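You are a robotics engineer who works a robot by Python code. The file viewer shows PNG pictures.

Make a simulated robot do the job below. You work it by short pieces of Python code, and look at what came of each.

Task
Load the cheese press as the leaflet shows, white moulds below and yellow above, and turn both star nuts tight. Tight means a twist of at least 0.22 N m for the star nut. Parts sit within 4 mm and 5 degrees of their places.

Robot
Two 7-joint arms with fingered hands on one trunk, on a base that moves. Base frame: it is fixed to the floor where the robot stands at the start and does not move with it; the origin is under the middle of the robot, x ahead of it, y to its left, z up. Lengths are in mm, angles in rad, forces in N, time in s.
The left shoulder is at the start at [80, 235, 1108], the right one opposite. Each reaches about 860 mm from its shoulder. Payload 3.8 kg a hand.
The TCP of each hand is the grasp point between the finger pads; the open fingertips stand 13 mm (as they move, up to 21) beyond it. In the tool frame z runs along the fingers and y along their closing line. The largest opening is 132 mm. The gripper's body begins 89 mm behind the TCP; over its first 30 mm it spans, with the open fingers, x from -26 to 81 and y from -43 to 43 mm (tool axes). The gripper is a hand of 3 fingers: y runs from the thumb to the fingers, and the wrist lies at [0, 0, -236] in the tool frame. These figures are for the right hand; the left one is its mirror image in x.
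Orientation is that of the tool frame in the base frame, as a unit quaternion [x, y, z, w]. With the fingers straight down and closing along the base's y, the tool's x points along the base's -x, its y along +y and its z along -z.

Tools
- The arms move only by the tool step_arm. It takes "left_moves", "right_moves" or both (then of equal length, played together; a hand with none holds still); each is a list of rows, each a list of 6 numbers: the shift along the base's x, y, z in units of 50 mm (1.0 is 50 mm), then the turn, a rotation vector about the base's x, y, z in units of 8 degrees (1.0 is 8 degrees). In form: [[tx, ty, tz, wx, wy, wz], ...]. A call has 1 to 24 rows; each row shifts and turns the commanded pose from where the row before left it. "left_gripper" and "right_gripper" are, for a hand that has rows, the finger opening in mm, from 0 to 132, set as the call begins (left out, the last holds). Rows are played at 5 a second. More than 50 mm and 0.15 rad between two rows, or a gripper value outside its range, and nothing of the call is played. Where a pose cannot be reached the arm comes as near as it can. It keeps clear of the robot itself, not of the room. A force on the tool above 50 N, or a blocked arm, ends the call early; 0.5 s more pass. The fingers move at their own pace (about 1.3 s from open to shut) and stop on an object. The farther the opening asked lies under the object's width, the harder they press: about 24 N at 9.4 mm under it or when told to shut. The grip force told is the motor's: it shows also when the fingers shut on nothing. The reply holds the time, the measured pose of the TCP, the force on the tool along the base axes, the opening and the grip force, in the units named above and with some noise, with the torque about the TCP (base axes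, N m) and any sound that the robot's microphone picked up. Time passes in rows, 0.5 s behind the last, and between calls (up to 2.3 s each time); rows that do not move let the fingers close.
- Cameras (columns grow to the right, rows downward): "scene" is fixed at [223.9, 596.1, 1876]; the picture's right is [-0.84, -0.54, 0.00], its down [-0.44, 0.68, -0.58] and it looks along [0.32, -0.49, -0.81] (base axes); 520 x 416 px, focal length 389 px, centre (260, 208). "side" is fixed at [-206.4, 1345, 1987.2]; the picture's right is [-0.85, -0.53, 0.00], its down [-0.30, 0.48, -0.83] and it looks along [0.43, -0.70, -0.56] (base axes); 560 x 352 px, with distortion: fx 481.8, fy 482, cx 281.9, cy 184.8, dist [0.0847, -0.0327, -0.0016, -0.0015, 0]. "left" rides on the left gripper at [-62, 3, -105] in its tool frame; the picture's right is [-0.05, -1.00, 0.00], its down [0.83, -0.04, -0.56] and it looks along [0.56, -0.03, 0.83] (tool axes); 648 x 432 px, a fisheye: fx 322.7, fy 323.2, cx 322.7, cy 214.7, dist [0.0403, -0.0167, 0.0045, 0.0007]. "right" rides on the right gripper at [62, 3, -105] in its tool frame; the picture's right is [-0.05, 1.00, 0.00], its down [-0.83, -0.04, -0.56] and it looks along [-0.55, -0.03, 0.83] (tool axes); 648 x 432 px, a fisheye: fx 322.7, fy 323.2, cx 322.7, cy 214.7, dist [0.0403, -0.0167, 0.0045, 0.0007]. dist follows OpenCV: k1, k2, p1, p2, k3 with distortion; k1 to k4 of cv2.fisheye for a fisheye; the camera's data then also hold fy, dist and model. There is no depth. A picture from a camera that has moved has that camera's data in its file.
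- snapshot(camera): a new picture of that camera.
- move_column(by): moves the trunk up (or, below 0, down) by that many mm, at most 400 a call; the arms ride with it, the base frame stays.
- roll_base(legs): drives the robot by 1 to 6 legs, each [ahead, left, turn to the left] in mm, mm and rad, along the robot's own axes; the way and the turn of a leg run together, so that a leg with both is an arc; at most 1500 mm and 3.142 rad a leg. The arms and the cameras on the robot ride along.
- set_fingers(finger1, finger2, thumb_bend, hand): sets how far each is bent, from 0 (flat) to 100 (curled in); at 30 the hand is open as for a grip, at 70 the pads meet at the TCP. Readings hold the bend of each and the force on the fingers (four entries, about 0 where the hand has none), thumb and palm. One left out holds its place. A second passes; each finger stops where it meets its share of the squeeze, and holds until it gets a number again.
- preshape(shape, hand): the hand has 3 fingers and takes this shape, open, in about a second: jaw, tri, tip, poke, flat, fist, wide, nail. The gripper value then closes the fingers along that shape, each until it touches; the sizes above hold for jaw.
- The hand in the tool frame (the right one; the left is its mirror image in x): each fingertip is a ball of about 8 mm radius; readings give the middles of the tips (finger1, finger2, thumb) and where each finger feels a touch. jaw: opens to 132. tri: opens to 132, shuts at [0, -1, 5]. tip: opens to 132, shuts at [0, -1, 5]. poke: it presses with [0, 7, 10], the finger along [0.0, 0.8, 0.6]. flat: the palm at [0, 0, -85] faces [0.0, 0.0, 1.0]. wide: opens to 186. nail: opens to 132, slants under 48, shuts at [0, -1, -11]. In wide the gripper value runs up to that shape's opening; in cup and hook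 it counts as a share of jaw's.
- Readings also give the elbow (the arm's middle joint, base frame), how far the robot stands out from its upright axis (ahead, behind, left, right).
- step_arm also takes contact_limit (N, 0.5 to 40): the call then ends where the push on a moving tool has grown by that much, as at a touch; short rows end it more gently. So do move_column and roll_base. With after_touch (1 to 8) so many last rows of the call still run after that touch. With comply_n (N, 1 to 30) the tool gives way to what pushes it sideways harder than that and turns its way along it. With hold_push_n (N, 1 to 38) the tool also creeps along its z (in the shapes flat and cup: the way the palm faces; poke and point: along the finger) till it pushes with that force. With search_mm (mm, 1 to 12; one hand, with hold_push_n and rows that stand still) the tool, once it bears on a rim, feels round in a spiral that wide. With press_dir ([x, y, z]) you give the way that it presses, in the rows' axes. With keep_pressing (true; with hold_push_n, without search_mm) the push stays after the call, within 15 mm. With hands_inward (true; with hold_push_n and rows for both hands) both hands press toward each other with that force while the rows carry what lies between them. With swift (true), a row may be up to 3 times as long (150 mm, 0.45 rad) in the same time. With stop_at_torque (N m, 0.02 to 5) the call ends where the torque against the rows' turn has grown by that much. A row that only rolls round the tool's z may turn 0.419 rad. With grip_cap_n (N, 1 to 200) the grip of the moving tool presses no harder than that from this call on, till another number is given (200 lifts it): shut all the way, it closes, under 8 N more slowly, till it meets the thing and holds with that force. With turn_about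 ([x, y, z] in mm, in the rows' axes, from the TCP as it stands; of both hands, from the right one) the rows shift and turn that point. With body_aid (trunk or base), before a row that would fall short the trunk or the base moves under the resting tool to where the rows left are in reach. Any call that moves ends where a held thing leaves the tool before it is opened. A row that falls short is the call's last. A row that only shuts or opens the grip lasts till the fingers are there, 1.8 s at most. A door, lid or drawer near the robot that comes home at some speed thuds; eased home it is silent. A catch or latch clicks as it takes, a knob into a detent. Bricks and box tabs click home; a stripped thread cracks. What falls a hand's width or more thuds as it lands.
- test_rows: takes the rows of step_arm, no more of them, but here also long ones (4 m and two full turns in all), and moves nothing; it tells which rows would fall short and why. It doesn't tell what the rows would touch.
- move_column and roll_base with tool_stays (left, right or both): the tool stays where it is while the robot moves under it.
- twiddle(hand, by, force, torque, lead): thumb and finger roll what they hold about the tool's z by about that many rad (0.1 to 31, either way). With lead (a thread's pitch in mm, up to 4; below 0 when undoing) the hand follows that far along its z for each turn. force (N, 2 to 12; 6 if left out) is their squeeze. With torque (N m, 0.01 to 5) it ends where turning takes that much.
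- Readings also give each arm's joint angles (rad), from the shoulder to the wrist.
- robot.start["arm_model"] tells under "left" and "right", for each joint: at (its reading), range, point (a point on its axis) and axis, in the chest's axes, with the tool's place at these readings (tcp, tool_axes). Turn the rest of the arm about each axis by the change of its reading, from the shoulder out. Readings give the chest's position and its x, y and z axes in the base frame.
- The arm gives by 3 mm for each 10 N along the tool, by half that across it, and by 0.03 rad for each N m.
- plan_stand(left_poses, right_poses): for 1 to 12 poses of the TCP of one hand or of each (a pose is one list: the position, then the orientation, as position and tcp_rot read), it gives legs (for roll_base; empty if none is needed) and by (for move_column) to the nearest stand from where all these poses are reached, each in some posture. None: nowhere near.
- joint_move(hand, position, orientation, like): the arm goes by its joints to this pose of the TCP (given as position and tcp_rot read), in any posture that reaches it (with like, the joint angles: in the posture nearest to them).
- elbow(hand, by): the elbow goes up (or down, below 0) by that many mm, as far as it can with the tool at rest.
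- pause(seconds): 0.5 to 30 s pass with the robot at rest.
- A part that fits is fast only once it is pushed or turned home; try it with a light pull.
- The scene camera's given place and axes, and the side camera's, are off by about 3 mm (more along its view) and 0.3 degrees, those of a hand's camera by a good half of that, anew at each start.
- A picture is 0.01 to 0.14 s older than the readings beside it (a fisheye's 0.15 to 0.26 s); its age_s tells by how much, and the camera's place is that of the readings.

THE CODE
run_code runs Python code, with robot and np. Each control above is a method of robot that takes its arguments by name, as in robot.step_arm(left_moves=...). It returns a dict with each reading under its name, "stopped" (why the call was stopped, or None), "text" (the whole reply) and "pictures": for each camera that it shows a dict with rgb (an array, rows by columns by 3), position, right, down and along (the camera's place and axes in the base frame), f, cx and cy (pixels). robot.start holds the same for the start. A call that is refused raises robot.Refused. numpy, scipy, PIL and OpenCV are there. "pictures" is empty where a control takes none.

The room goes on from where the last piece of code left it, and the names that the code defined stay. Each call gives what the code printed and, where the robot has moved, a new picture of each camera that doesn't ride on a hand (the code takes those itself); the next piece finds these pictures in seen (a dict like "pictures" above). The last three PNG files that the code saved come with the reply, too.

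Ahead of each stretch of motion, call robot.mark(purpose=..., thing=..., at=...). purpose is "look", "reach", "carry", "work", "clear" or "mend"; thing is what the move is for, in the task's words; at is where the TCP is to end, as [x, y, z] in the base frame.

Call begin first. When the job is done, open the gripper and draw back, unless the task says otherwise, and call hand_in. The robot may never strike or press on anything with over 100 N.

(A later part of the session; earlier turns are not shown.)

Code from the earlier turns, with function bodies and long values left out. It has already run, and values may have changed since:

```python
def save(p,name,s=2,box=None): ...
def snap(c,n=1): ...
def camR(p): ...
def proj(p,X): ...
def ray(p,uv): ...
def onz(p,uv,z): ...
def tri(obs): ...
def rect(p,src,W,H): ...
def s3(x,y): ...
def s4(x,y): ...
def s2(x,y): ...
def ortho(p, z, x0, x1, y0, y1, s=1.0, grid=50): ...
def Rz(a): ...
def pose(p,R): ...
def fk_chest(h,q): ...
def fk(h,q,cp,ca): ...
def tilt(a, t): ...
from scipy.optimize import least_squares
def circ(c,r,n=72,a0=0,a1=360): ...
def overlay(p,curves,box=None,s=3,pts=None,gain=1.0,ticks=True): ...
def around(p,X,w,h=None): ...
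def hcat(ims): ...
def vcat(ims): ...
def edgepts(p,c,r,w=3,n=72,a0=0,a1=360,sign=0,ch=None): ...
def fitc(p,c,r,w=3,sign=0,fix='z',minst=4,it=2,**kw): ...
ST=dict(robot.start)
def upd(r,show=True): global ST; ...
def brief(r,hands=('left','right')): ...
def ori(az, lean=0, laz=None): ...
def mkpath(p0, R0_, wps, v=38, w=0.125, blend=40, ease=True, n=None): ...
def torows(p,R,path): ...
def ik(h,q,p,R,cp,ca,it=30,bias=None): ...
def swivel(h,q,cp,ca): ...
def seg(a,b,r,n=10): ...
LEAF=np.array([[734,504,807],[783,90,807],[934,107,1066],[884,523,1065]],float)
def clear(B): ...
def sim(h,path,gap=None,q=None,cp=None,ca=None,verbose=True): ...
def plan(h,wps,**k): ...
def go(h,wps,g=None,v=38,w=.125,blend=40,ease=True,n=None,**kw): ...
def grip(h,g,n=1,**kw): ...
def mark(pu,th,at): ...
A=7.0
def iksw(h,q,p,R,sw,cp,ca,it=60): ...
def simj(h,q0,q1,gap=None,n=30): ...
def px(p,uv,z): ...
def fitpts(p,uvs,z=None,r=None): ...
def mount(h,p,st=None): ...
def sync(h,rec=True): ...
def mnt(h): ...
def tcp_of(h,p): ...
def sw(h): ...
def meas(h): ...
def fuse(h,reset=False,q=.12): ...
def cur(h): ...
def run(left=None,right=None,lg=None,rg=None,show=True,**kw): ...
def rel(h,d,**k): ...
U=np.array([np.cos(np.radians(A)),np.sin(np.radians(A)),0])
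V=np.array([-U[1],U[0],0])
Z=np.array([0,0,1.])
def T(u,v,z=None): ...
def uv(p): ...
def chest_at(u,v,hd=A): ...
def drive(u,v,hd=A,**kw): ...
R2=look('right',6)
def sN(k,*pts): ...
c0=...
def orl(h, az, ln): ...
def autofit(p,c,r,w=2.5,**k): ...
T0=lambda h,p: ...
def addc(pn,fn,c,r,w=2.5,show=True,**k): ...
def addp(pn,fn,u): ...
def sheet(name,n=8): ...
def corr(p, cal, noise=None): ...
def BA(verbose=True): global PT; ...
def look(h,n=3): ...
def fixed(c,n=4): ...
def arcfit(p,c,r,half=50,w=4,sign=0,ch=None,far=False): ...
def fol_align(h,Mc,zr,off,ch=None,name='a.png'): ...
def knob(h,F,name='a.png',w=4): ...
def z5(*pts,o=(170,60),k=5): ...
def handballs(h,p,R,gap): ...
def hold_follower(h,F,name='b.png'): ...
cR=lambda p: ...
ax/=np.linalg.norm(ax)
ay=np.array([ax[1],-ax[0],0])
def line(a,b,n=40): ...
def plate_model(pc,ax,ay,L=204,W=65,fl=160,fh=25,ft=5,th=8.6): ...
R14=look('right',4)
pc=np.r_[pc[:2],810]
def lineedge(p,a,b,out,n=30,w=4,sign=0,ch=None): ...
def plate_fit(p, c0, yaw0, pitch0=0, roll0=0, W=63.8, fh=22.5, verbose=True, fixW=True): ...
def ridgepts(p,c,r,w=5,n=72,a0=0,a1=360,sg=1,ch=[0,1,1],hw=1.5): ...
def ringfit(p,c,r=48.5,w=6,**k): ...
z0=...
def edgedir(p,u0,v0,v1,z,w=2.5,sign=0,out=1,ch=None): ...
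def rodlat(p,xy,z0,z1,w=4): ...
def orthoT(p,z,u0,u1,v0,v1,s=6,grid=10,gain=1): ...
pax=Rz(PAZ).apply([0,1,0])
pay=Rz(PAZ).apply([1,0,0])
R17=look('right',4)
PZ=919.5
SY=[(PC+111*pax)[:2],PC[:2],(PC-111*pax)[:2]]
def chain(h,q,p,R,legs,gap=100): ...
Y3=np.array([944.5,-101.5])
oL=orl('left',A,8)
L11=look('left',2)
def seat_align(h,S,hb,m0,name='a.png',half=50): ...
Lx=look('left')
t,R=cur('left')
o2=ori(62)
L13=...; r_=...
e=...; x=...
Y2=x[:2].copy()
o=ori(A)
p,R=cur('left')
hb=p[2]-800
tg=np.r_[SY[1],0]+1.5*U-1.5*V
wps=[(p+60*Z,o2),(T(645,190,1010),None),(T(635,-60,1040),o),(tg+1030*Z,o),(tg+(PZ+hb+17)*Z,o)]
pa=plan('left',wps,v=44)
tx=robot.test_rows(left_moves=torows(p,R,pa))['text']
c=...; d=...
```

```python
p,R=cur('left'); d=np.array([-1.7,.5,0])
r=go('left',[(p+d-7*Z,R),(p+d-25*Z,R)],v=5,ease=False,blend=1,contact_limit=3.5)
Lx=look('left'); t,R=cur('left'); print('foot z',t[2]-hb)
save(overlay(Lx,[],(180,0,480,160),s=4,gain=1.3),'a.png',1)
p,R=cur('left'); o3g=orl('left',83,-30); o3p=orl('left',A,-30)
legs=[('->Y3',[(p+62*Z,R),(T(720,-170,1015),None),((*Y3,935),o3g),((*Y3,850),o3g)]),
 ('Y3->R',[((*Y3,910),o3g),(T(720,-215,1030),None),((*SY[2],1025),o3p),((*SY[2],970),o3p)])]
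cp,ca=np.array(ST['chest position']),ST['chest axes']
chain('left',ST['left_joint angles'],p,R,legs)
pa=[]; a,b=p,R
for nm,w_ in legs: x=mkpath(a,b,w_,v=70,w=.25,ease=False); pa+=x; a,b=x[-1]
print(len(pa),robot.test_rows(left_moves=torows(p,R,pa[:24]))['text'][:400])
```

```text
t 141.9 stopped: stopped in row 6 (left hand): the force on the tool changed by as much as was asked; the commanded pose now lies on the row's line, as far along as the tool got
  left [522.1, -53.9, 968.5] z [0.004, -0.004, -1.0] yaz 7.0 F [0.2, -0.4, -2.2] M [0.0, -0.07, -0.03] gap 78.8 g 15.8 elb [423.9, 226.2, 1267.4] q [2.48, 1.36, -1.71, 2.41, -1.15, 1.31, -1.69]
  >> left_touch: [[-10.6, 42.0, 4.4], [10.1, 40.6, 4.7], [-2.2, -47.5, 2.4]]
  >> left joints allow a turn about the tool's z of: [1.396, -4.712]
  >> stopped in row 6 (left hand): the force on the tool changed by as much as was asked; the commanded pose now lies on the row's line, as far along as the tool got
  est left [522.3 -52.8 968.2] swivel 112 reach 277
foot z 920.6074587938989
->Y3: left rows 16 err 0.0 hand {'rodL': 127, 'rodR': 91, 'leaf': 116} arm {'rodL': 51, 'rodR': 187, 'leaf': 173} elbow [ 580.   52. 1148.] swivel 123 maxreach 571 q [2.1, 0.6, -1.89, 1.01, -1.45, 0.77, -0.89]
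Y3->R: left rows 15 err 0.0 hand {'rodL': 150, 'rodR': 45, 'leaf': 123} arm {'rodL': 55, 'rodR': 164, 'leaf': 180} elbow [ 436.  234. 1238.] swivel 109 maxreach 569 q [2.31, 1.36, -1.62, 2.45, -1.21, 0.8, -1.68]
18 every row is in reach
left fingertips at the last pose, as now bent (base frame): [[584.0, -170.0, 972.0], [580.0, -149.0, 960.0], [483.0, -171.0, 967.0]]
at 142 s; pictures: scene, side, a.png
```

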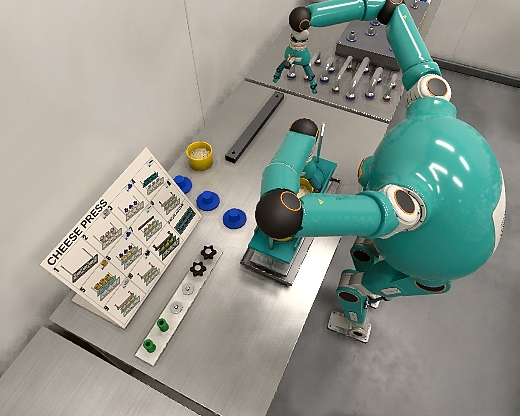

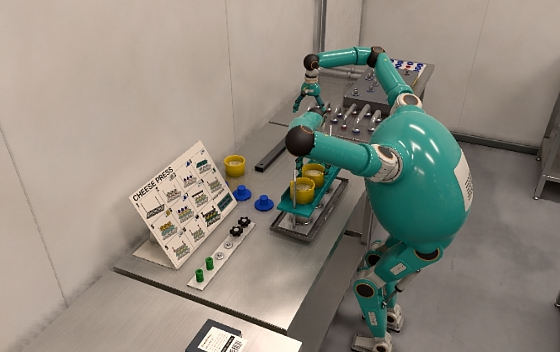

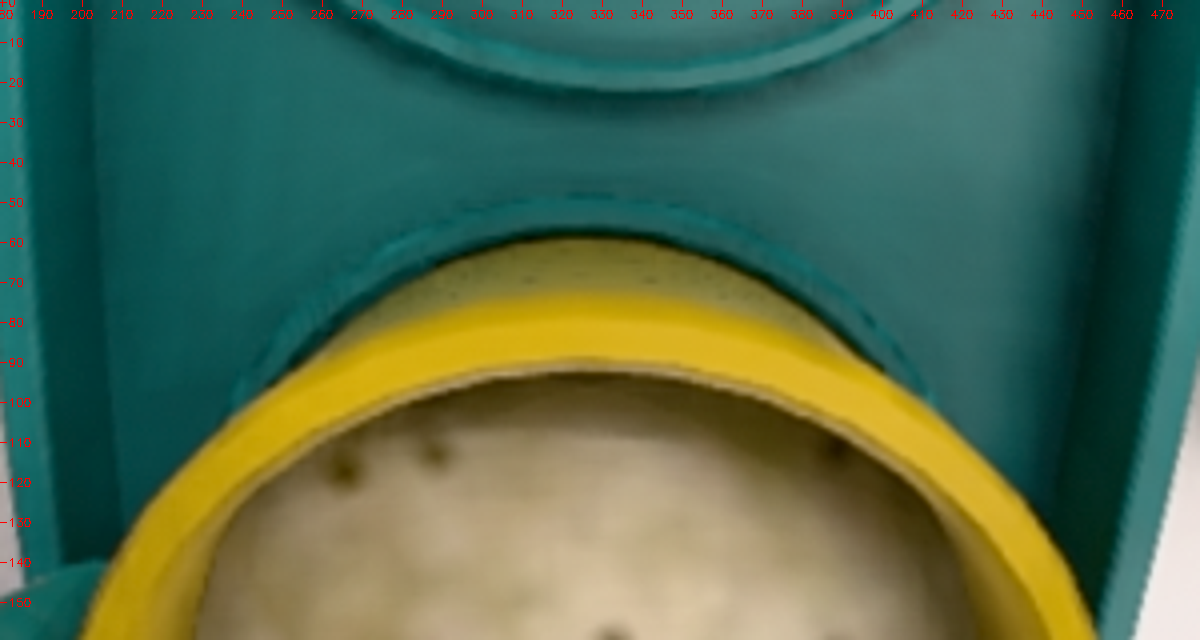

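```python
PZ=920.3
F4=PT['F4'][:2]; F5=PT['F5'][:2]
c,r_,E,e=fitc(R17,(*px(R17,s2(1219,147),842.2)[:2],842.2),16.5,w=1.5); print('F6?',c,r_)
c2,r_,E,e=fitc(R17,(*px(R17,s2(1102,97),842.2)[:2],842.2),16.5,w=1.5); print('F5',c2,F5)
F6=c[:2]+(F5-c2[:2]); print(F6,uv(F6))
o6g=orl('left',92,-25); o6p=orl('left',A,-25); o5g=ori(60); o4g=orl('left',20,8)
legs2=legs+[('->F6',[((*SY[2],1035),o3p),(T(720,-170,1020),None),((*F6,930),o6g),((*F6,835),o6g)]),
 ('F6->R',[((*F6,900),o6g),(T(720,-180,1040),None),((*SY[2],1045),o6p),((*SY[2],992),o6p)]),
 ('->F5',[((*SY[2],1045),o6p),(T(680,-150,1020),None),((*F5,920),o5g),((*F5,835),o5g)]),
 ('F5->M',[((*F5,900),o5g),(T(660,-100,1045),None),((*SY[1],1045),ori(30)),((*SY[1],992),ori(30))]),
 ('->F4',[((*SY[1],1045),ori(30)),(T(650,-70,1020),None),((*F4,920),o4g),((*F4,835),o4g)]),
 ('F4->L',[((*F4,900),o4g),(T(640,-30,1045),None),((*SY[0],1045),oL),((*SY[0],992),oL)])]
for s_ in(None,125):
    q=ST['left_joint angles'] if s_ is None else iksw('left',ST['left_joint angles'],p,R,s_,cp,ca); print('---',s_,fk('left',q,cp,ca)[2][3])
    chain('left',q,p,R,legs2,gap=60)
```

```text
F6? [935.9  31.8 842.2] 16.930094811283503
F5 [812.8  32.8 842.2] [809.2  32.5]
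[932.3  31.4] [929.2 -82.4]
--- None [ 425.9  224.3 1267.7]
->Y3: left rows 16 err 0.0 hand {'rodL': 127, 'rodR': 91, 'leaf': 123} arm {'rodL': 51, 'rodR': 187, 'leaf': 173} elbow [ 580.   52. 1148.] swivel 123 maxreach 571 q [2.1, 0.6, -1.89, 1.01, -1.45, 0.77, -0.89]
Y3->R: left rows 15 err 0.0 hand {'rodL': 150, 'rodR': 45, 'leaf': 129} arm {'rodL': 55, 'rodR': 164, 'leaf': 180} elbow [ 436.  234. 1238.] swivel 109 maxreach 569 q [2.31, 1.36, -1.62, 2.45, -1.21, 0.8, -1.68]
->F6: left rows 17 err 0.0 hand {'rodL': 162, 'rodR': 53, 'leaf': 9} arm {'rodL': 10, 'rodR': 175, 'leaf': 73} elbow [ 562.  114. 1144.] swivel 123 maxreach 573 q [2.04, 0.78, -1.9, 1.0, -1.36, 0.82, -1.0]
F6->R: left rows 16 err 0.0 hand {'rodL': 180, 'rodR': 42, 'leaf': 15} arm {'rodL': 19, 'rodR': 164, 'leaf': 83} elbow [ 442.  219. 1257.] swivel 109 maxreach 571 q [2.4, 1.32, -1.59, 2.4, -1.12, 0.92, -1.65]
->F5: left rows 13 err 0.0 hand {'rodL': 178, 'rodR': 53, 'leaf': -7} arm {'rodL': 20, 'rodR': 179, 'leaf': 95} elbow [ 546.  139. 1166.] swivel 121 maxreach 548 q [2.09, 0.89, -1.89, 1.18, -1.15, 1.21, -1.61]
F5->M: left rows 12 err 0.0 hand {'rodL': 131, 'rodR': 101, 'leaf': 2} arm {'rodL': 30, 'rodR': 186, 'leaf': 106} elbow [ 415.  221. 1284.] swivel 113 maxreach 547 q [2.59, 1.36, -1.75, 2.38, -1.07, 1.33, -1.33]
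->F4: left rows 11 err 0.0 hand {'rodL': 136, 'rodR': 105, 'leaf': 60} arm {'rodL': 44, 'rodR': 201, 'leaf': 184} elbow [ 502.  193. 1196.] swivel 119 maxreach 441 q [2.16, 1.12, -1.92, 1.76, -1.38, 1.24, -1.93]
F4->L: left rows 11 err 0.0 hand {'rodL': 46, 'rodR': 186, 'leaf': 70} arm {'rodL': 54, 'rodR': 247, 'leaf': 195} elbow [ 346.  273. 1248.] swivel 105 maxreach 440 q [2.57, 1.65, -1.8, 2.42, -1.17, 1.58, -1.95]
--- 125 [ 403.4  196.4 1322.7]
->Y3: left rows 16 err 0.0 hand {'rodL': 127, 'rodR': 91, 'leaf': 123} arm {'rodL': 87, 'rodR': 187, 'leaf': 173} elbow [ 579.   19. 1182.] swivel 145 maxreach 572 q [2.25, 0.51, -2.27, 1.0, -1.05, 0.58, -0.99]
Y3->R: left rows 15 err 0.0 hand {'rodL': 150, 'rodR': 45, 'leaf': 129} arm {'rodL': 91, 'rodR': 164, 'leaf': 180} elbow [ 422.  212. 1290.] swivel 120 maxreach 570 q [2.64, 1.32, -2.01, 2.44, -1.08, 0.62, -1.8]
->F6: left rows 17 err 0.0 hand {'rodL': 162, 'rodR': 53, 'leaf': 9} arm {'rodL': 44, 'rodR': 175, 'leaf': 73} elbow [ 567.   86. 1174.] swivel 142 maxreach 573 q [2.18, 0.71, -2.26, 0.99, -1.0, 0.66, -1.1]
F6->R: left rows 16 err 0.0 hand {'rodL': 180, 'rodR': 42, 'leaf': 15} arm {'rodL': 52, 'rodR': 164, 'leaf': 83} elbow [ 421.  198. 1307.] swivel 121 maxreach 571 q [2.71, 1.28, -1.96, 2.39, -0.99, 0.75, -1.79]
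->F5: left rows 13 err 0.0 hand {'rodL': 178, 'rodR': 53, 'leaf': -7} arm {'rodL': 50, 'rodR': 179, 'leaf': 95} elbow [ 551.  113. 1198.] swivel 137 maxreach 549 q [2.24, 0.82, -2.21, 1.18, -0.89, 1.07, -1.71]
F5->M: left rows 12 err 0.0 hand {'rodL': 131, 'rodR': 101, 'leaf': 2} arm {'rodL': 59, 'rodR': 186, 'leaf': 106} elbow [ 391.  196. 1332.] swivel 125 maxreach 548 q [2.9, 1.29, -2.13, 2.37, -0.99, 1.16, -1.44]
->F4: left rows 11 err 0.0 hand {'rodL': 136, 'rodR': 105, 'leaf': 60} arm {'rodL': 71, 'rodR': 201, 'leaf': 184} elbow [ 508.  161. 1239.] swivel 133 maxreach 442 q [2.37, 1.03, -2.23, 1.75, -1.22, 1.05, -1.99]
F4->L: left rows 11 err 0.0 hand {'rodL': 46, 'rodR': 186, 'leaf': 70} arm {'rodL': 79, 'rodR': 247, 'leaf': 195} elbow [ 336.  261. 1276.] swivel 111 maxreach 441 q [2.89, 1.61, -2.17, 2.41, -1.16, 1.48, -1.99]
at 142 s; pictures: none, as the robot has not moved
```

```python
LEAF=LEAF+[4,3,-4]
mark('clear','yellow mould',p+62*Z)
r=rel('left',(0,0,-1),g=106,ease=False,n=2,show=False); print(ST['left_finger_gap'],ST['left_contact_force'])
r=upd(robot.elbow(hand='left',by=55),False); fuse('left'); print(sw('left'),ST['left_elbow'])
p,R=cur('left')
wps=[(p+62*Z,R),(T(720,-175,1015),None),((*(Y3-25*U[:2]),940),o3g),((*(Y3-10*U[:2]),900),o3g)]
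pa=plan('left',wps,v=45); sim('left',pa+[(np.r_[Y3,850],o3g)],gap=106)
mark('reach','yellow mould',(*Y3,850))
r=go('left',wps,v=45)
L15=look('left',3)
c,r_,E,e=fitc(L15,(*Y3,862.5),45.5,w=6,sign=-1,ch=[1,0,-1],it=3); print(c,r_,e)
save(overlay(L15,[circ(c,r_),circ((*c[:2],800),43)],s=2),'a.png',1)
```

```text
104.1 [-0.3, -0.4, 0.8]
(np.float64(125.1652757929909), np.float64(277.8938196879767)) [403.1, 195.1, 1323.8]
left rows 16 err 0.0 hand {'rodL': 126, 'rodR': 92, 'leaf': 126} arm {'rodL': 87, 'rodR': 188, 'leaf': 178} elbow [ 578.   19. 1181.] swivel 144 maxreach 574 q [2.24, 0.5, -2.26, 0.99, -1.05, 0.59, -0.99]
t 148.4 stopped: None
  left [937.4, -106.3, 900.1] z [0.496, -0.061, -0.866] yaz 83.1 F [0.2, 0.3, -0.6] M [-0.02, -0.02, -0.01] gap 104.1 g 0.0 elb [573.2, 55.6, 1183.9] q [2.2, 0.64, -1.92, 1.07, -1.38, 0.81, -0.89]
  >> left joints allow a turn about the tool's z of: [2.094, -4.189]
  est left [ 936.6 -106.5  900.8] swivel 125 reach 563
[ 943.8 -102.6  862.5] 44.742852668816944 0.10257443329244254
at 148 s; pictures: scene, side, a.png
```

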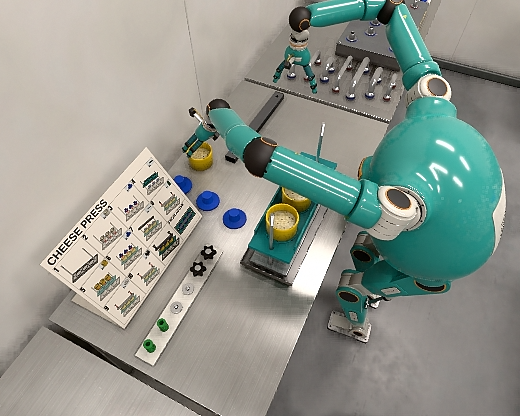

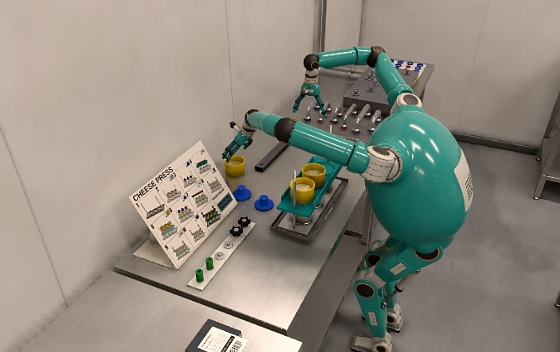

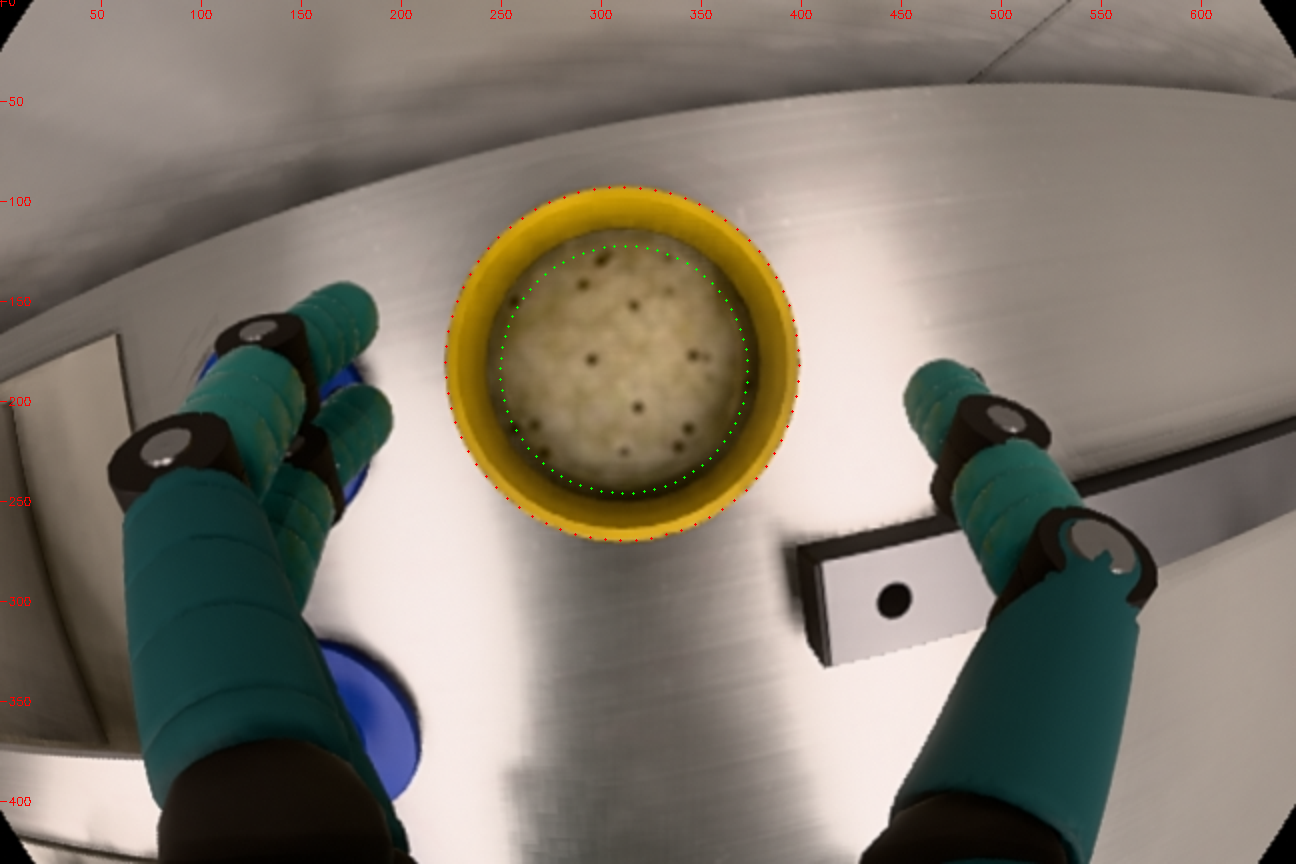

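```python
def sim(h,path,gap=None,q=None,cp=None,ca=None,verbose=True,drift=1.1):
    q=ST[h+'_joint angles'] if q is None else q; cp=np.array(ST['chest position']) if cp is None else cp; ca=ST['chest axes'] if ca is None else ca
    gap=ST[h+'_finger_gap'] if gap is None else gap; mh={};ma={}; worst=0; mr=0; mn=999
    for p,R in path:
        q,e,er=ik(h,q,p,R,cp,ca); s0=swivel(h,q,cp,ca)[0]
        if drift and s0>100: q=iksw(h,q,p,R,s0-drift*min(1,(s0-95)/25),cp,ca,it=2)
        worst=max(worst,e,er*100); t,Rt,pts,axs=fk(h,q,cp,ca)
        for k,v in clear(handballs(h,p,R,gap)).items(): mh[k]=min(mh.get(k,999),round(v))
        for k,v in clear(seg(pts[1],pts[3],46,14)+seg(pts[3],(pts[3]+pts[5]*1.0)/2,45,8)+seg(pts[3],pts[5],37,18)).items(): ma[k]=min(ma.get(k,999),round(v))
        rr=swivel(h,q,cp,ca)[1]; mr=max(mr,rr); mn=min(mn,rr)
    if verbose: print(h,'rows',len(path),'err %.1f'%worst,'hand',mh,'arm',ma,'elbow',pts[3].round(),'swivel %.0f'%swivel(h,q,cp,ca)[0],'reach %.0f-%.0f'%(mn,mr),'q',np.round(q,2).tolist())
    return q
Y3=c[:2].copy(); zt=o3g.apply([0,0,1]); tg=np.r_[Y3,851]+2*o3g.apply([0,1,0])-5*zt*[1,1,0]
pa=plan('left',[(tg,o3g)],v=20); q=sim('left',pa)
tgp=np.r_[SY[2],0]+1.5*U-1.5*V+2.5*V
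w2=[(tg+60*Z,o3g),(T(730,-215,1035),None),(tgp+1030*Z,o3p),(tgp+988*Z,o3p)]
sim('left',mkpath(tg,o3g,w2+[(tgp+971*Z,o3p)],v=44),q=q,gap=82)
r=go('left',[(tg,o3g)],v=20,show=False)
r=grip('left',0,n=2,grip_cap_n=16); fuse('left'); print(sw('left'))
L16=look('left',2); c,r_,E,e=fitc(L16,(*Y3,862.5),45.,w=6,sign=-1,ch=[1,0,-1],it=3); print(c,r_,e,cur('left')[0])
save(overlay(L16,[circ(c,r_)],s=2),'a.png',1)
```

```text
left rows 4 err 0.0 hand {'rodL': 344, 'rodR': 267, 'leaf': 133} arm {'rodL': 47, 'rodR': 217, 'leaf': 178} elbow [ 579.   58. 1148.] swivel 121 reach 562-567 q [2.09, 0.62, -1.86, 1.04, -1.49, 0.78, -0.87]
left rows 15 err 0.0 hand {'rodL': 150, 'rodR': 46, 'leaf': 127} arm {'rodL': 49, 'rodR': 165, 'leaf': 185} elbow [ 441.  240. 1217.] swivel 104 reach 268-566 q [2.17, 1.37, -1.46, 2.45, -1.23, 0.88, -1.65]
t 151.5 stopped: None
  left [939.9, -98.6, 851.2] z [0.494, -0.061, -0.868] yaz 83.1 F [-0.2, 0.4, 0.3] M [-0.01, 0.01, -0.01] gap 79.7 g 16.2 elb [576.9, 55.3, 1155.3] q [2.12, 0.61, -1.94, 1.04, -1.42, 0.74, -0.88]
  >> left_mean force: [-0.23, -0.02, -0.12]
  >> left_touch: [[-10.4, 41.7, 4.7], [9.8, 41.9, 5.7], [-0.6, -46.5, 4.1]]
  >> right_mean force: [-0.13, -0.3, 0.08]
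  >> left joints allow a turn about the tool's z of: [2.094, -4.189]
(np.float64(125.2438673358158), np.float64(567.2855233663095))
[ 942.4 -101.4  862.5] 45.64799446792324 0.07613753255351696 [939.8 -98.6 851.3]
at 152 s; pictures: scene, side, a.png
```

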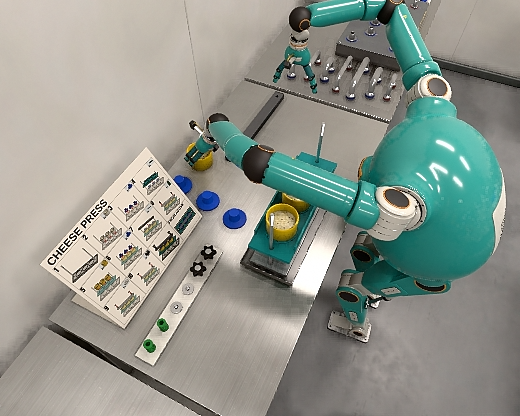

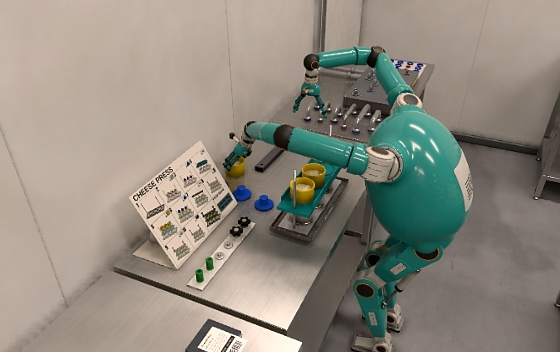

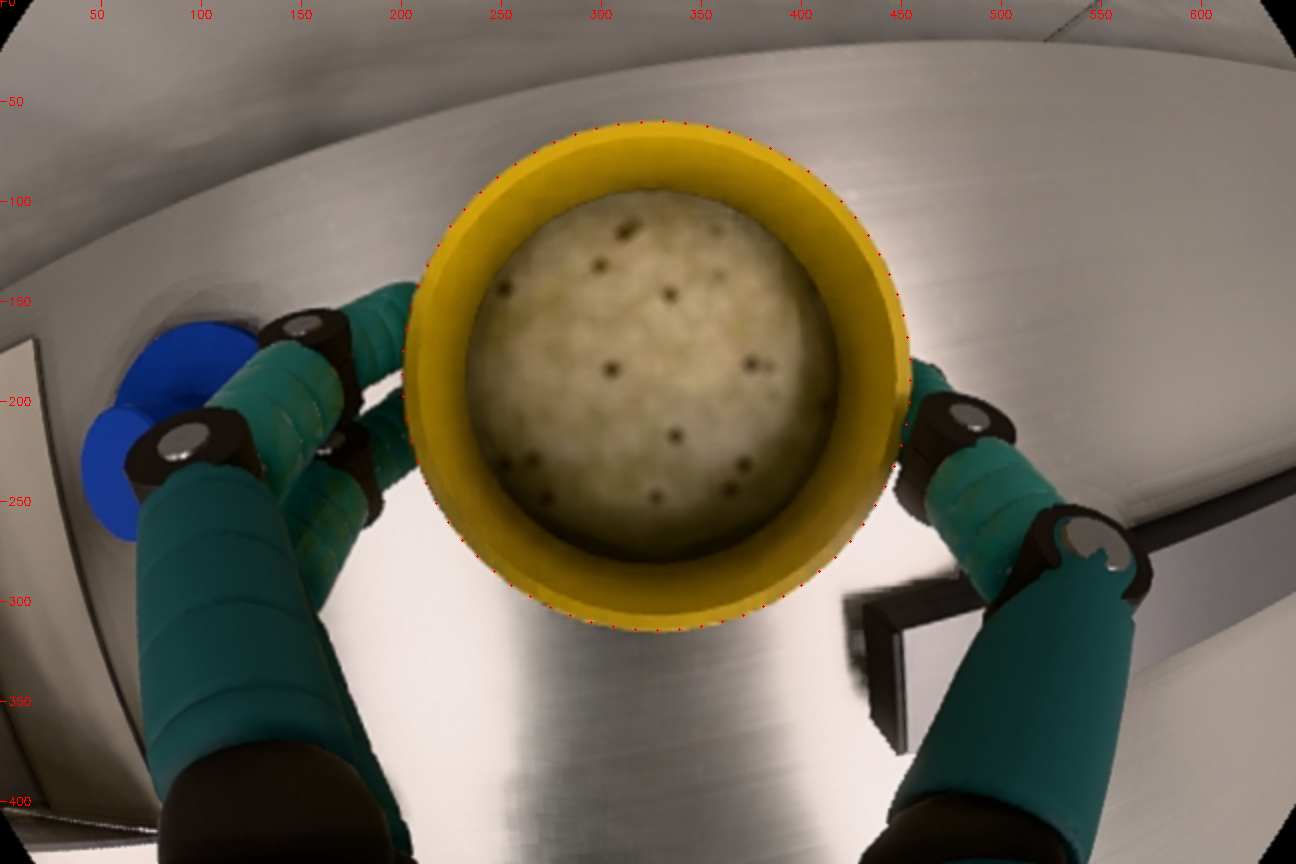

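```python
p,R=cur('left'); hb=p[2]-800; off=(o3p*R.inv()).apply(np.r_[c[:2]-p[:2],0]); SYR=np.array([534.5,-164.2]); tg=np.r_[SYR,0]-off*[1,1,0]; print(off)
wps=[(p+60*Z,R),(T(730,-215,1035),None),(tg+1030*Z,o3p),(tg+(PZ+hb+15)*Z,o3p)]
pa=plan('left',wps,v=42); sim('left',pa)
mark('carry','yellow mould',tg+(PZ+hb)*Z)
r=go('left',wps,v=42)
L17=look('left',4); t,R=cur('left')
m,r_,E,e=fitc(L17,t+off*[1,1,0]+(62.5-hb)*Z,45.6,w=5,sign=-1,ch=[1,0,-1],it=3); print('rim',m,r_,e)
cu,r2,E,e=fitc(L17,m-25*Z,41,w=6,sign=-1,ch=[0,0,1],it=3); print('curd',cu,r2,e)
cu0,r2,E,e=fitc(L16,c-25*Z,41,w=6,sign=-1,ch=[0,0,1],it=3); print('curd before',cu0-c,r2,e)
PCl=np.array([520.7,-54.2,PZ]); Mo=plate_model(PCl,pax,pay,L=200,W=63.8,fl=158,fh=22.5)
save(overlay(L17,Mo+[circ(m,r_),circ((*PCl[:2],PZ+62.5),45.5)],s=2.4),'a.png',1)
```

```text
[-2.1 -3.2  0. ]
left rows 15 err 0.0 hand {'rodL': 157, 'rodR': 50, 'leaf': 126} arm {'rodL': 55, 'rodR': 173, 'leaf': 184} elbow [ 435.  240. 1229.] swivel 105 reach 271-564 q [2.24, 1.38, -1.48, 2.43, -1.16, 0.89, -1.68]
t 154.9 stopped: None
  left [534.9, -160.4, 986.2] z [0.058, -0.499, -0.865] yaz 6.8 F [0.4, 0.4, -2.9] M [0.03, 0.0, 0.01] gap 78.4 g 16.2 elb [429.5, 237.0, 1247.3] q [2.35, 1.38, -1.63, 2.43, -1.14, 0.82, -1.72]
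  >> left_touch: [[-11.2, 41.6, 4.7], [9.3, 40.5, 6.7], [-1.0, -45.5, 4.0]]
  >> left joints allow a turn about the tool's z of: [1.396, -5.061]
  est left [ 536.4 -161.1  986.6] swivel 109 reach 273
rim [ 534.2 -165.1  997.8] 45.6261397768227 0.07417348694546888
curd [ 534.3 -165.5  972.8] 39.91588674872679 0.08655025571567165
curd before [  0.5   0.2 -25. ] 39.66678349209704 0.1187970265433691
at 155 s; pictures: scene, side, a.png
```

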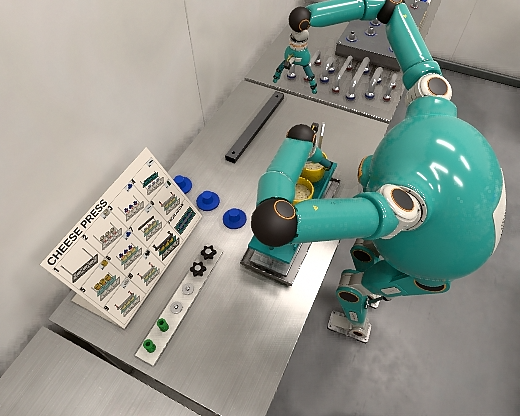

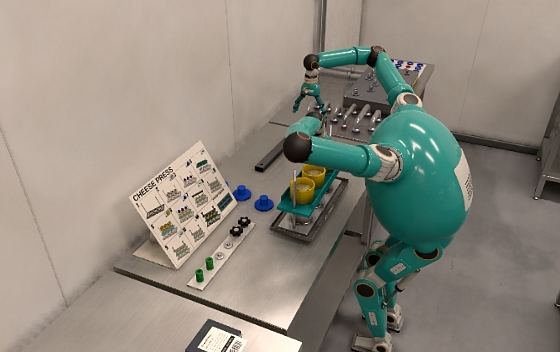

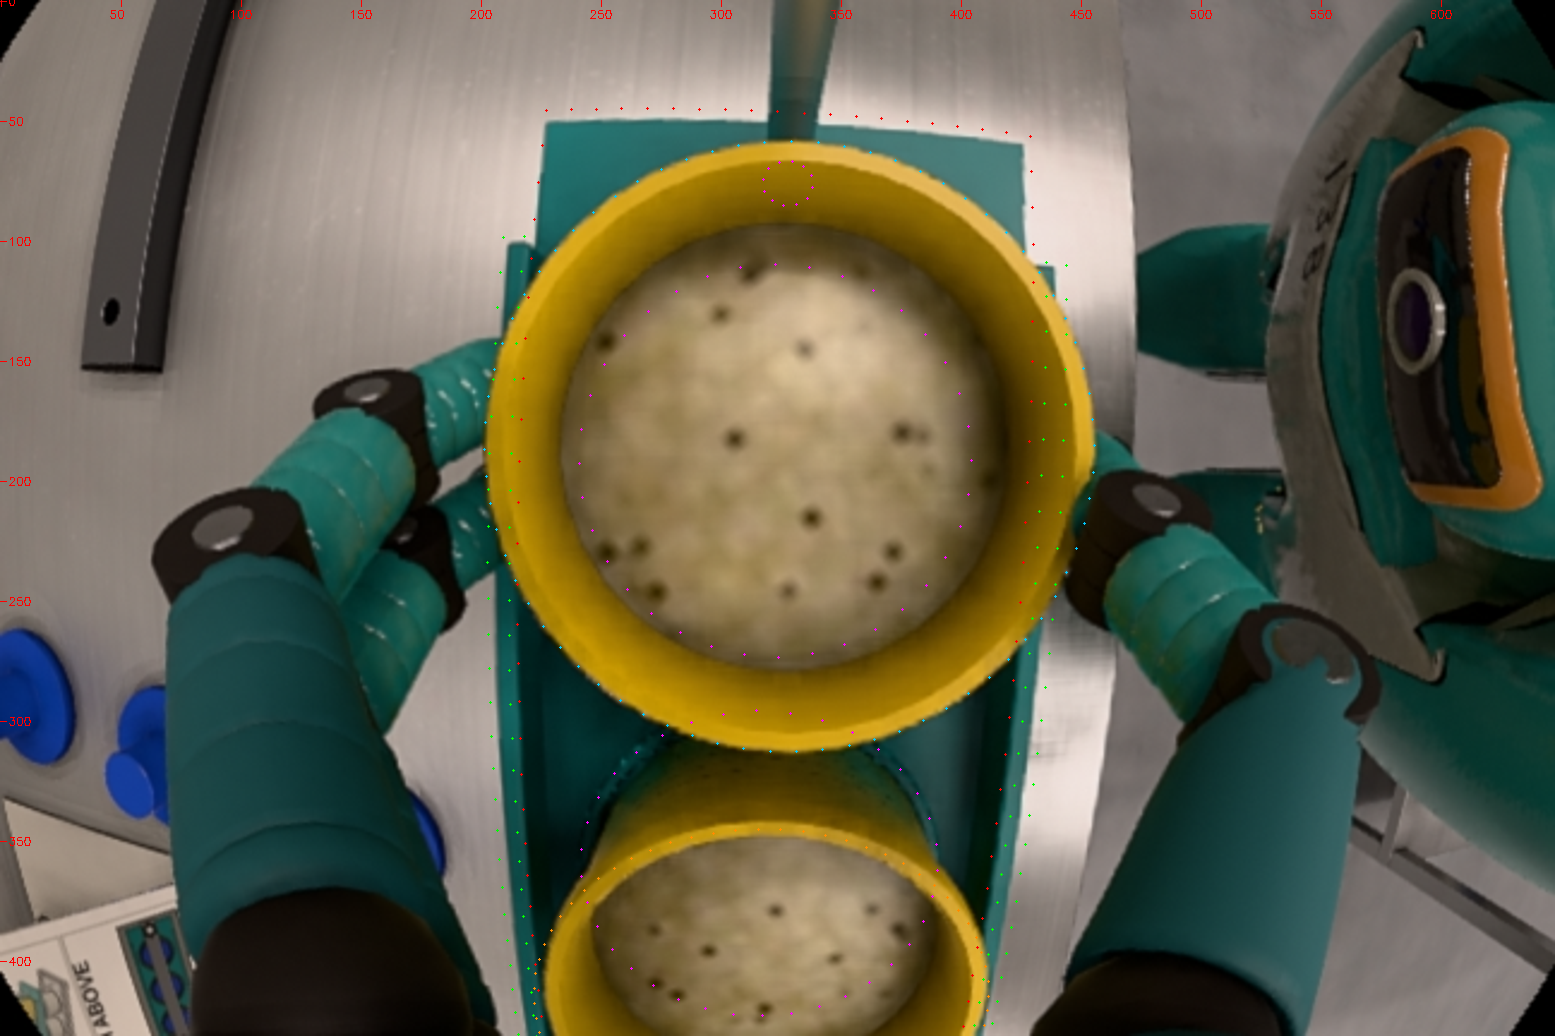

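```python
p,R=cur('left'); d=np.array([.5,.7,0])
r=go('left',[(p+d-6*Z,R),(p+d-23*Z,R)],v=5,ease=False,blend=1,contact_limit=3.5)
t,R=cur('left'); print('foot z',t[2]-hb)
Lx=look('left',3); save(overlay(Lx,plate_model(PCl,pax,pay,L=197.5,W=62,fl=158,fh=25),s=2),'a.png',1)
```

```text
t 156.3 stopped: stopped in row 4 (left hand): the force on the tool changed by as much as was asked; the commanded pose now lies on the row's line, as far along as the tool got
  left [538.1, -159.2, 975.5] z [0.058, -0.499, -0.865] yaz 6.8 F [-0.1, 0.8, -2.4] M [0.02, 0.0, 0.0] gap 78.3 g 16.2 elb [430.8, 235.4, 1243.7] q [2.32, 1.37, -1.65, 2.44, -1.19, 0.8, -1.71]
  >> left_touch: [[-11.3, 40.4, 5.2], [10.2, 40.8, 6.3], [-0.8, -45.8, 3.5]]
  >> left joints allow a turn about the tool's z of: [1.396, -5.236]
  >> stopped in row 4 (left hand): the force on the tool changed by as much as was asked; the commanded pose now lies on the row's line, as far along as the tool got
  est left [ 538.1 -159.3  974.9] swivel 109 reach 270
foot z 923.6460412220578
at 156 s; pictures: scene, side, a.png
```

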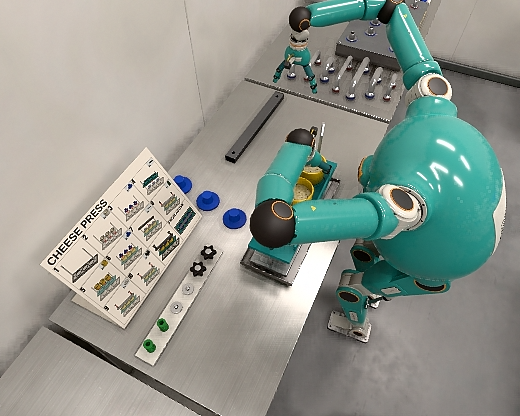

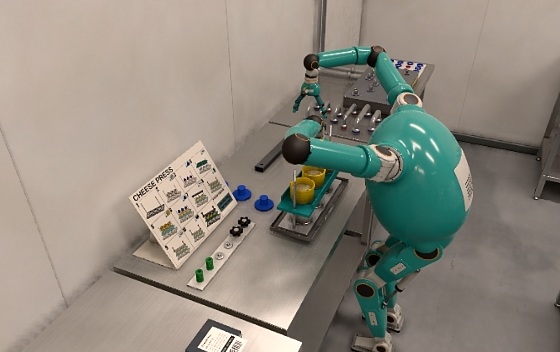

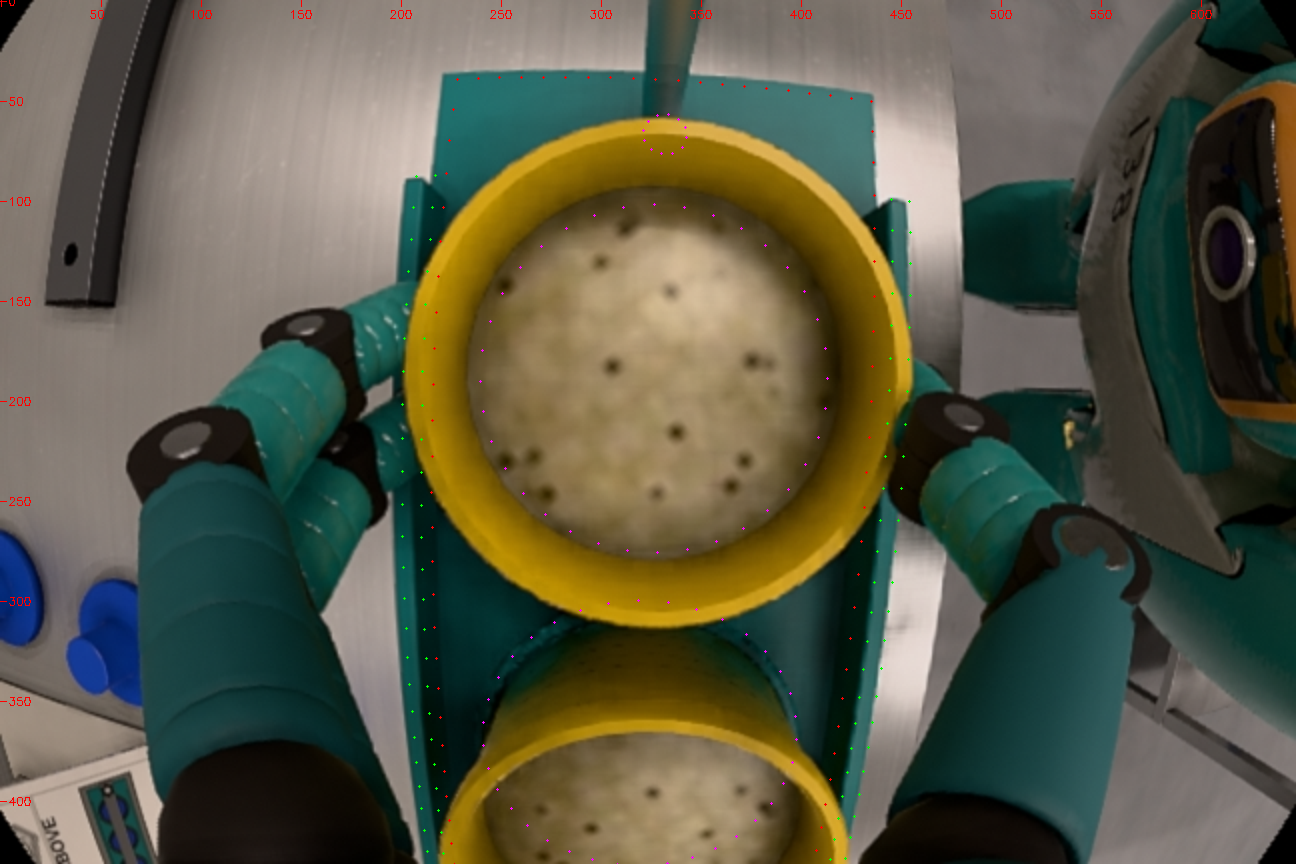

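```python
def analyse(P_):
    t,R=P_['tcp']
    m,r_,E,e=fitc(P_,t+off*[1,1,0]+(62.5-hb)*Z,45.6,w=4,sign=-1,ch=[1,0,-1],it=3); print('rim',m,round(r_,2))
    cu,r2,E,e=fitc(P_,m-25*Z,40,w=4,sign=-1,ch=[0,0,1],it=3); print('curd-rim',cu-m)
    c0=np.r_[PCl[:2],983.]
    E,st=edgepts(P_,c0,45.6,w=4,n=90,a0=-83-80,a1=-83+80,sign=0); E1=E
    E2,st=edgepts(P_,c0,42.2,w=3,n=90,a0=-83-45,a1=-83+45,sign=-1,ch=[0,0,1])
    print('mid inner',fitpts(P_,E2,983.),fitpts(P_,E2,983.,42.2))
    ed={}
    for s in(-1,1):
        E=lineedge(P_,PCl-194*pax+s*62*pay,PCl-165*pax+s*62*pay,s*pay,12,w=4,sign=1,ch=[1,-.3,0]); ed[s]=np.median((onz(P_,E,PZ)-PCl)@pay)
    E=lineedge(P_,PCl-197.5*pax-55*pay,PCl-197.5*pax+55*pay,-pax,30,w=5,sign=1,ch=[1,-.3,0]); en=np.median((onz(P_,E,PZ)-PCl)@pax)
    rg=np.r_[PCl[:2],PZ+3.5]; E=np.vstack([ridgepts(P_,rg,47.7,w=6,n=20,a0=-83+a,a1=-83+b) for a,b in((-75,-28),(28,75))]); Q=onz(P_,E,rg[2])
    o_=least_squares(lambda x:np.hypot(Q[:,0]-x[0],Q[:,1]-x[1])-x[2],[*rg[:2],47.7],loss='cauchy',f_scale=.3)
    print('plate sides',np.round([ed[-1],ed[1]],1),'end %.1f'%en,'mid ring',((np.r_[o_.x[:2],PZ]-PCl)@np.array([pay,pax]).T),'r %.1f'%o_.x[2],'mould',(m-PCl)@np.array([pay,pax]).T)
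analyse(L17); analyse(Lx)
x,fr,_=plate_fit(R14,pc+[0,-.5,0],6.1,verbose=False)
for P_,z0,c0 in[(R14,810.5,np.array([751.8,-368.4,810.5])),(cR(R2),810.5,np.array([754.3,-369.2,810.5]))]:
    E=lineedge(P_,c0-198*ax-50*ay,c0-198*ax+50*ay,-ax,30,w=3,sign=1,ch=[1,-.3,0]); print('end',np.median((onz(P_,E,z0)-c0)@ax))
    for s in(-1,1):
        E=lineedge(P_,c0-194*ax+s*62*ay,c0-175*ax+s*62*ay,s*ay,12,w=2,sign=1,ch=[1,-.3,0]); print(' side',np.median((onz(P_,E,z0)-c0)@ay))
E=lineedge(cR(R2),c0+198*ax-50*ay,c0+198*ax+50*ay,ax,30,w=3,sign=1,ch=[1,-.3,0]); print('left end',np.median((onz(cR(R2),E,z0)-c0)@ax))
sc6=fixed('scene',8); sd6=fixed('side',8)
save(hcat([overlay(sc6,[],(275,140,345,215),9),overlay(sd6,[],(290,140,345,205),10)]),'a.png',1)
```

```text
rim [ 534.2 -165.1  997.8] 45.63
curd-rim [  0.1  -0.4 -25. ]
mid inner (array([521.3, -56.9,  40.7]), np.float64(0.8442775796555608)) (array([520.8, -53.5, 979.2]), np.float64(0.8747946927918804))
plate sides [-61.6  63.4] end -196.9 mid ring [ 0.1 -1.5] r 46.3 mould [  -0.4 -111.8]
rim [ 535.9 -163.4  986.1] 45.69
curd-rim [  0.2  -0.4 -25. ]
mid inner (array([520.9, -56. ,  40.3]), np.float64(1.641537420677544)) (array([520.3, -52.9, 980.9]), np.float64(1.7399950329053198))
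Traceback (most recent call last):
  File "code77", line 17, in <module>
    analyse(L17); analyse(Lx)
                  ~~~~~~~^^^^
  File "code77", line 12, in analyse
    E=lineedge(P_,PCl-194*pax+s*62*pay,PCl-165*pax+s*62*pay,s*pay,12,w=4,sign=1,ch=[1,-.3,0]); ed[s]=np.median((onz(P_,E,PZ)-PCl)@pay)
                                                                                                                ~~~^^^^^^^^^
  File "code2", line 39, in onz
    D=ray(p,uv); t=(z-p['position'][2])/D[:,2]; return p['position']+D*t[:,None]
  File "code2", line 25, in ray
    x=(uv[:,0]-p['cx'])/fx; y=(uv[:,1]-p['cy'])/fy
       ~~^^^^^
IndexError: index 0 is out of bounds for axis 1 with size 0
at 156 s; pictures: none, as the robot has not moved
```

```python
for P_,z0,c0 in[(R14,810.5,np.array([751.8,-368.4,810.5])),(cR(R2),810.5,np.array([754.3,-369.2,810.5]))]:
    E=lineedge(P_,c0-198*ax-50*ay,c0-198*ax+50*ay,-ax,30,w=3,sign=1,ch=[1,-.3,0]); print('end',np.median((onz(P_,E,z0)-c0)@ax))
E=lineedge(cR(R2),c0+198*ax-50*ay,c0+198*ax+50*ay,ax,30,w=3,sign=1,ch=[1,-.3,0]); print('left end',np.median((onz(cR(R2),E,z0)-c0)@ax))
Lx=look('left',8)
def analyse(P_):
    t,R=P_['tcp']
    m,r_,E,e=fitc(P_,t+off*[1,1,0]+(62.5-hb)*Z,45.6,w=4,sign=-1,ch=[1,0,-1],it=3)
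    ed={}
    for s in(-1,1):
        E=lineedge(P_,PCl-194*pax+s*62*pay,PCl-168*pax+s*62*pay,s*pay,12,w=7,sign=0); ed[s]=np.median((onz(P_,E,PZ)-PCl)@pay)
    E=lineedge(P_,PCl-197.5*pax-55*pay,PCl-197.5*pax+55*pay,-pax,30,w=6,sign=0); en=np.median((onz(P_,E,PZ)-PCl)@pax)
    rg=np.r_[PCl[:2],PZ+3.5]; E=np.vstack([ridgepts(P_,rg,47.7,w=6,n=20,a0=-83+a,a1=-83+b) for a,b in((-75,-28),(28,75))]); Q=onz(P_,E,rg[2])
    o_=least_squares(lambda x:np.hypot(Q[:,0]-x[0],Q[:,1]-x[1])-47.7,[*rg[:2]],loss='cauchy',f_scale=.3)
    print('plate sides',np.round([ed[-1],ed[1]],1),'end %.1f'%en,'mid ring',((np.r_[o_.x[:2],PZ]-PCl)@np.array([pay,pax]).T),'mould',(m-PCl)@np.array([pay,pax]).T,'cam',(P_['position']-PCl)@np.array([pay,pax,Z]).T)
    return E
analyse(L17); E=analyse(Lx)
sc6=fixed('scene',8); sd6=fixed('side',8)
save(hcat([overlay(sc6,[],(275,140,345,215),9),overlay(sd6,[],(290,140,345,205),10)]),'a.png',1)
save(overlay(Lx,[],(200,270,460,420),5.5,E,gain=1.6),'b.png',1)
```

```text
end -200.36044546503493
end -200.48247576050008
left end 200.64285462734253
plate sides [-61.6  63.5] end -196.9 mid ring [0.3 0.4] mould [  -0.4 -111.8] cam [   5.1 -108.4  188.1]
plate sides [-62.5  66.6] end -199.9 mid ring [0.9 2. ] mould [   1.5 -110.2] cam [   7.  -106.8  176.4]
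at 156 s; pictures: a.png, b.png
```

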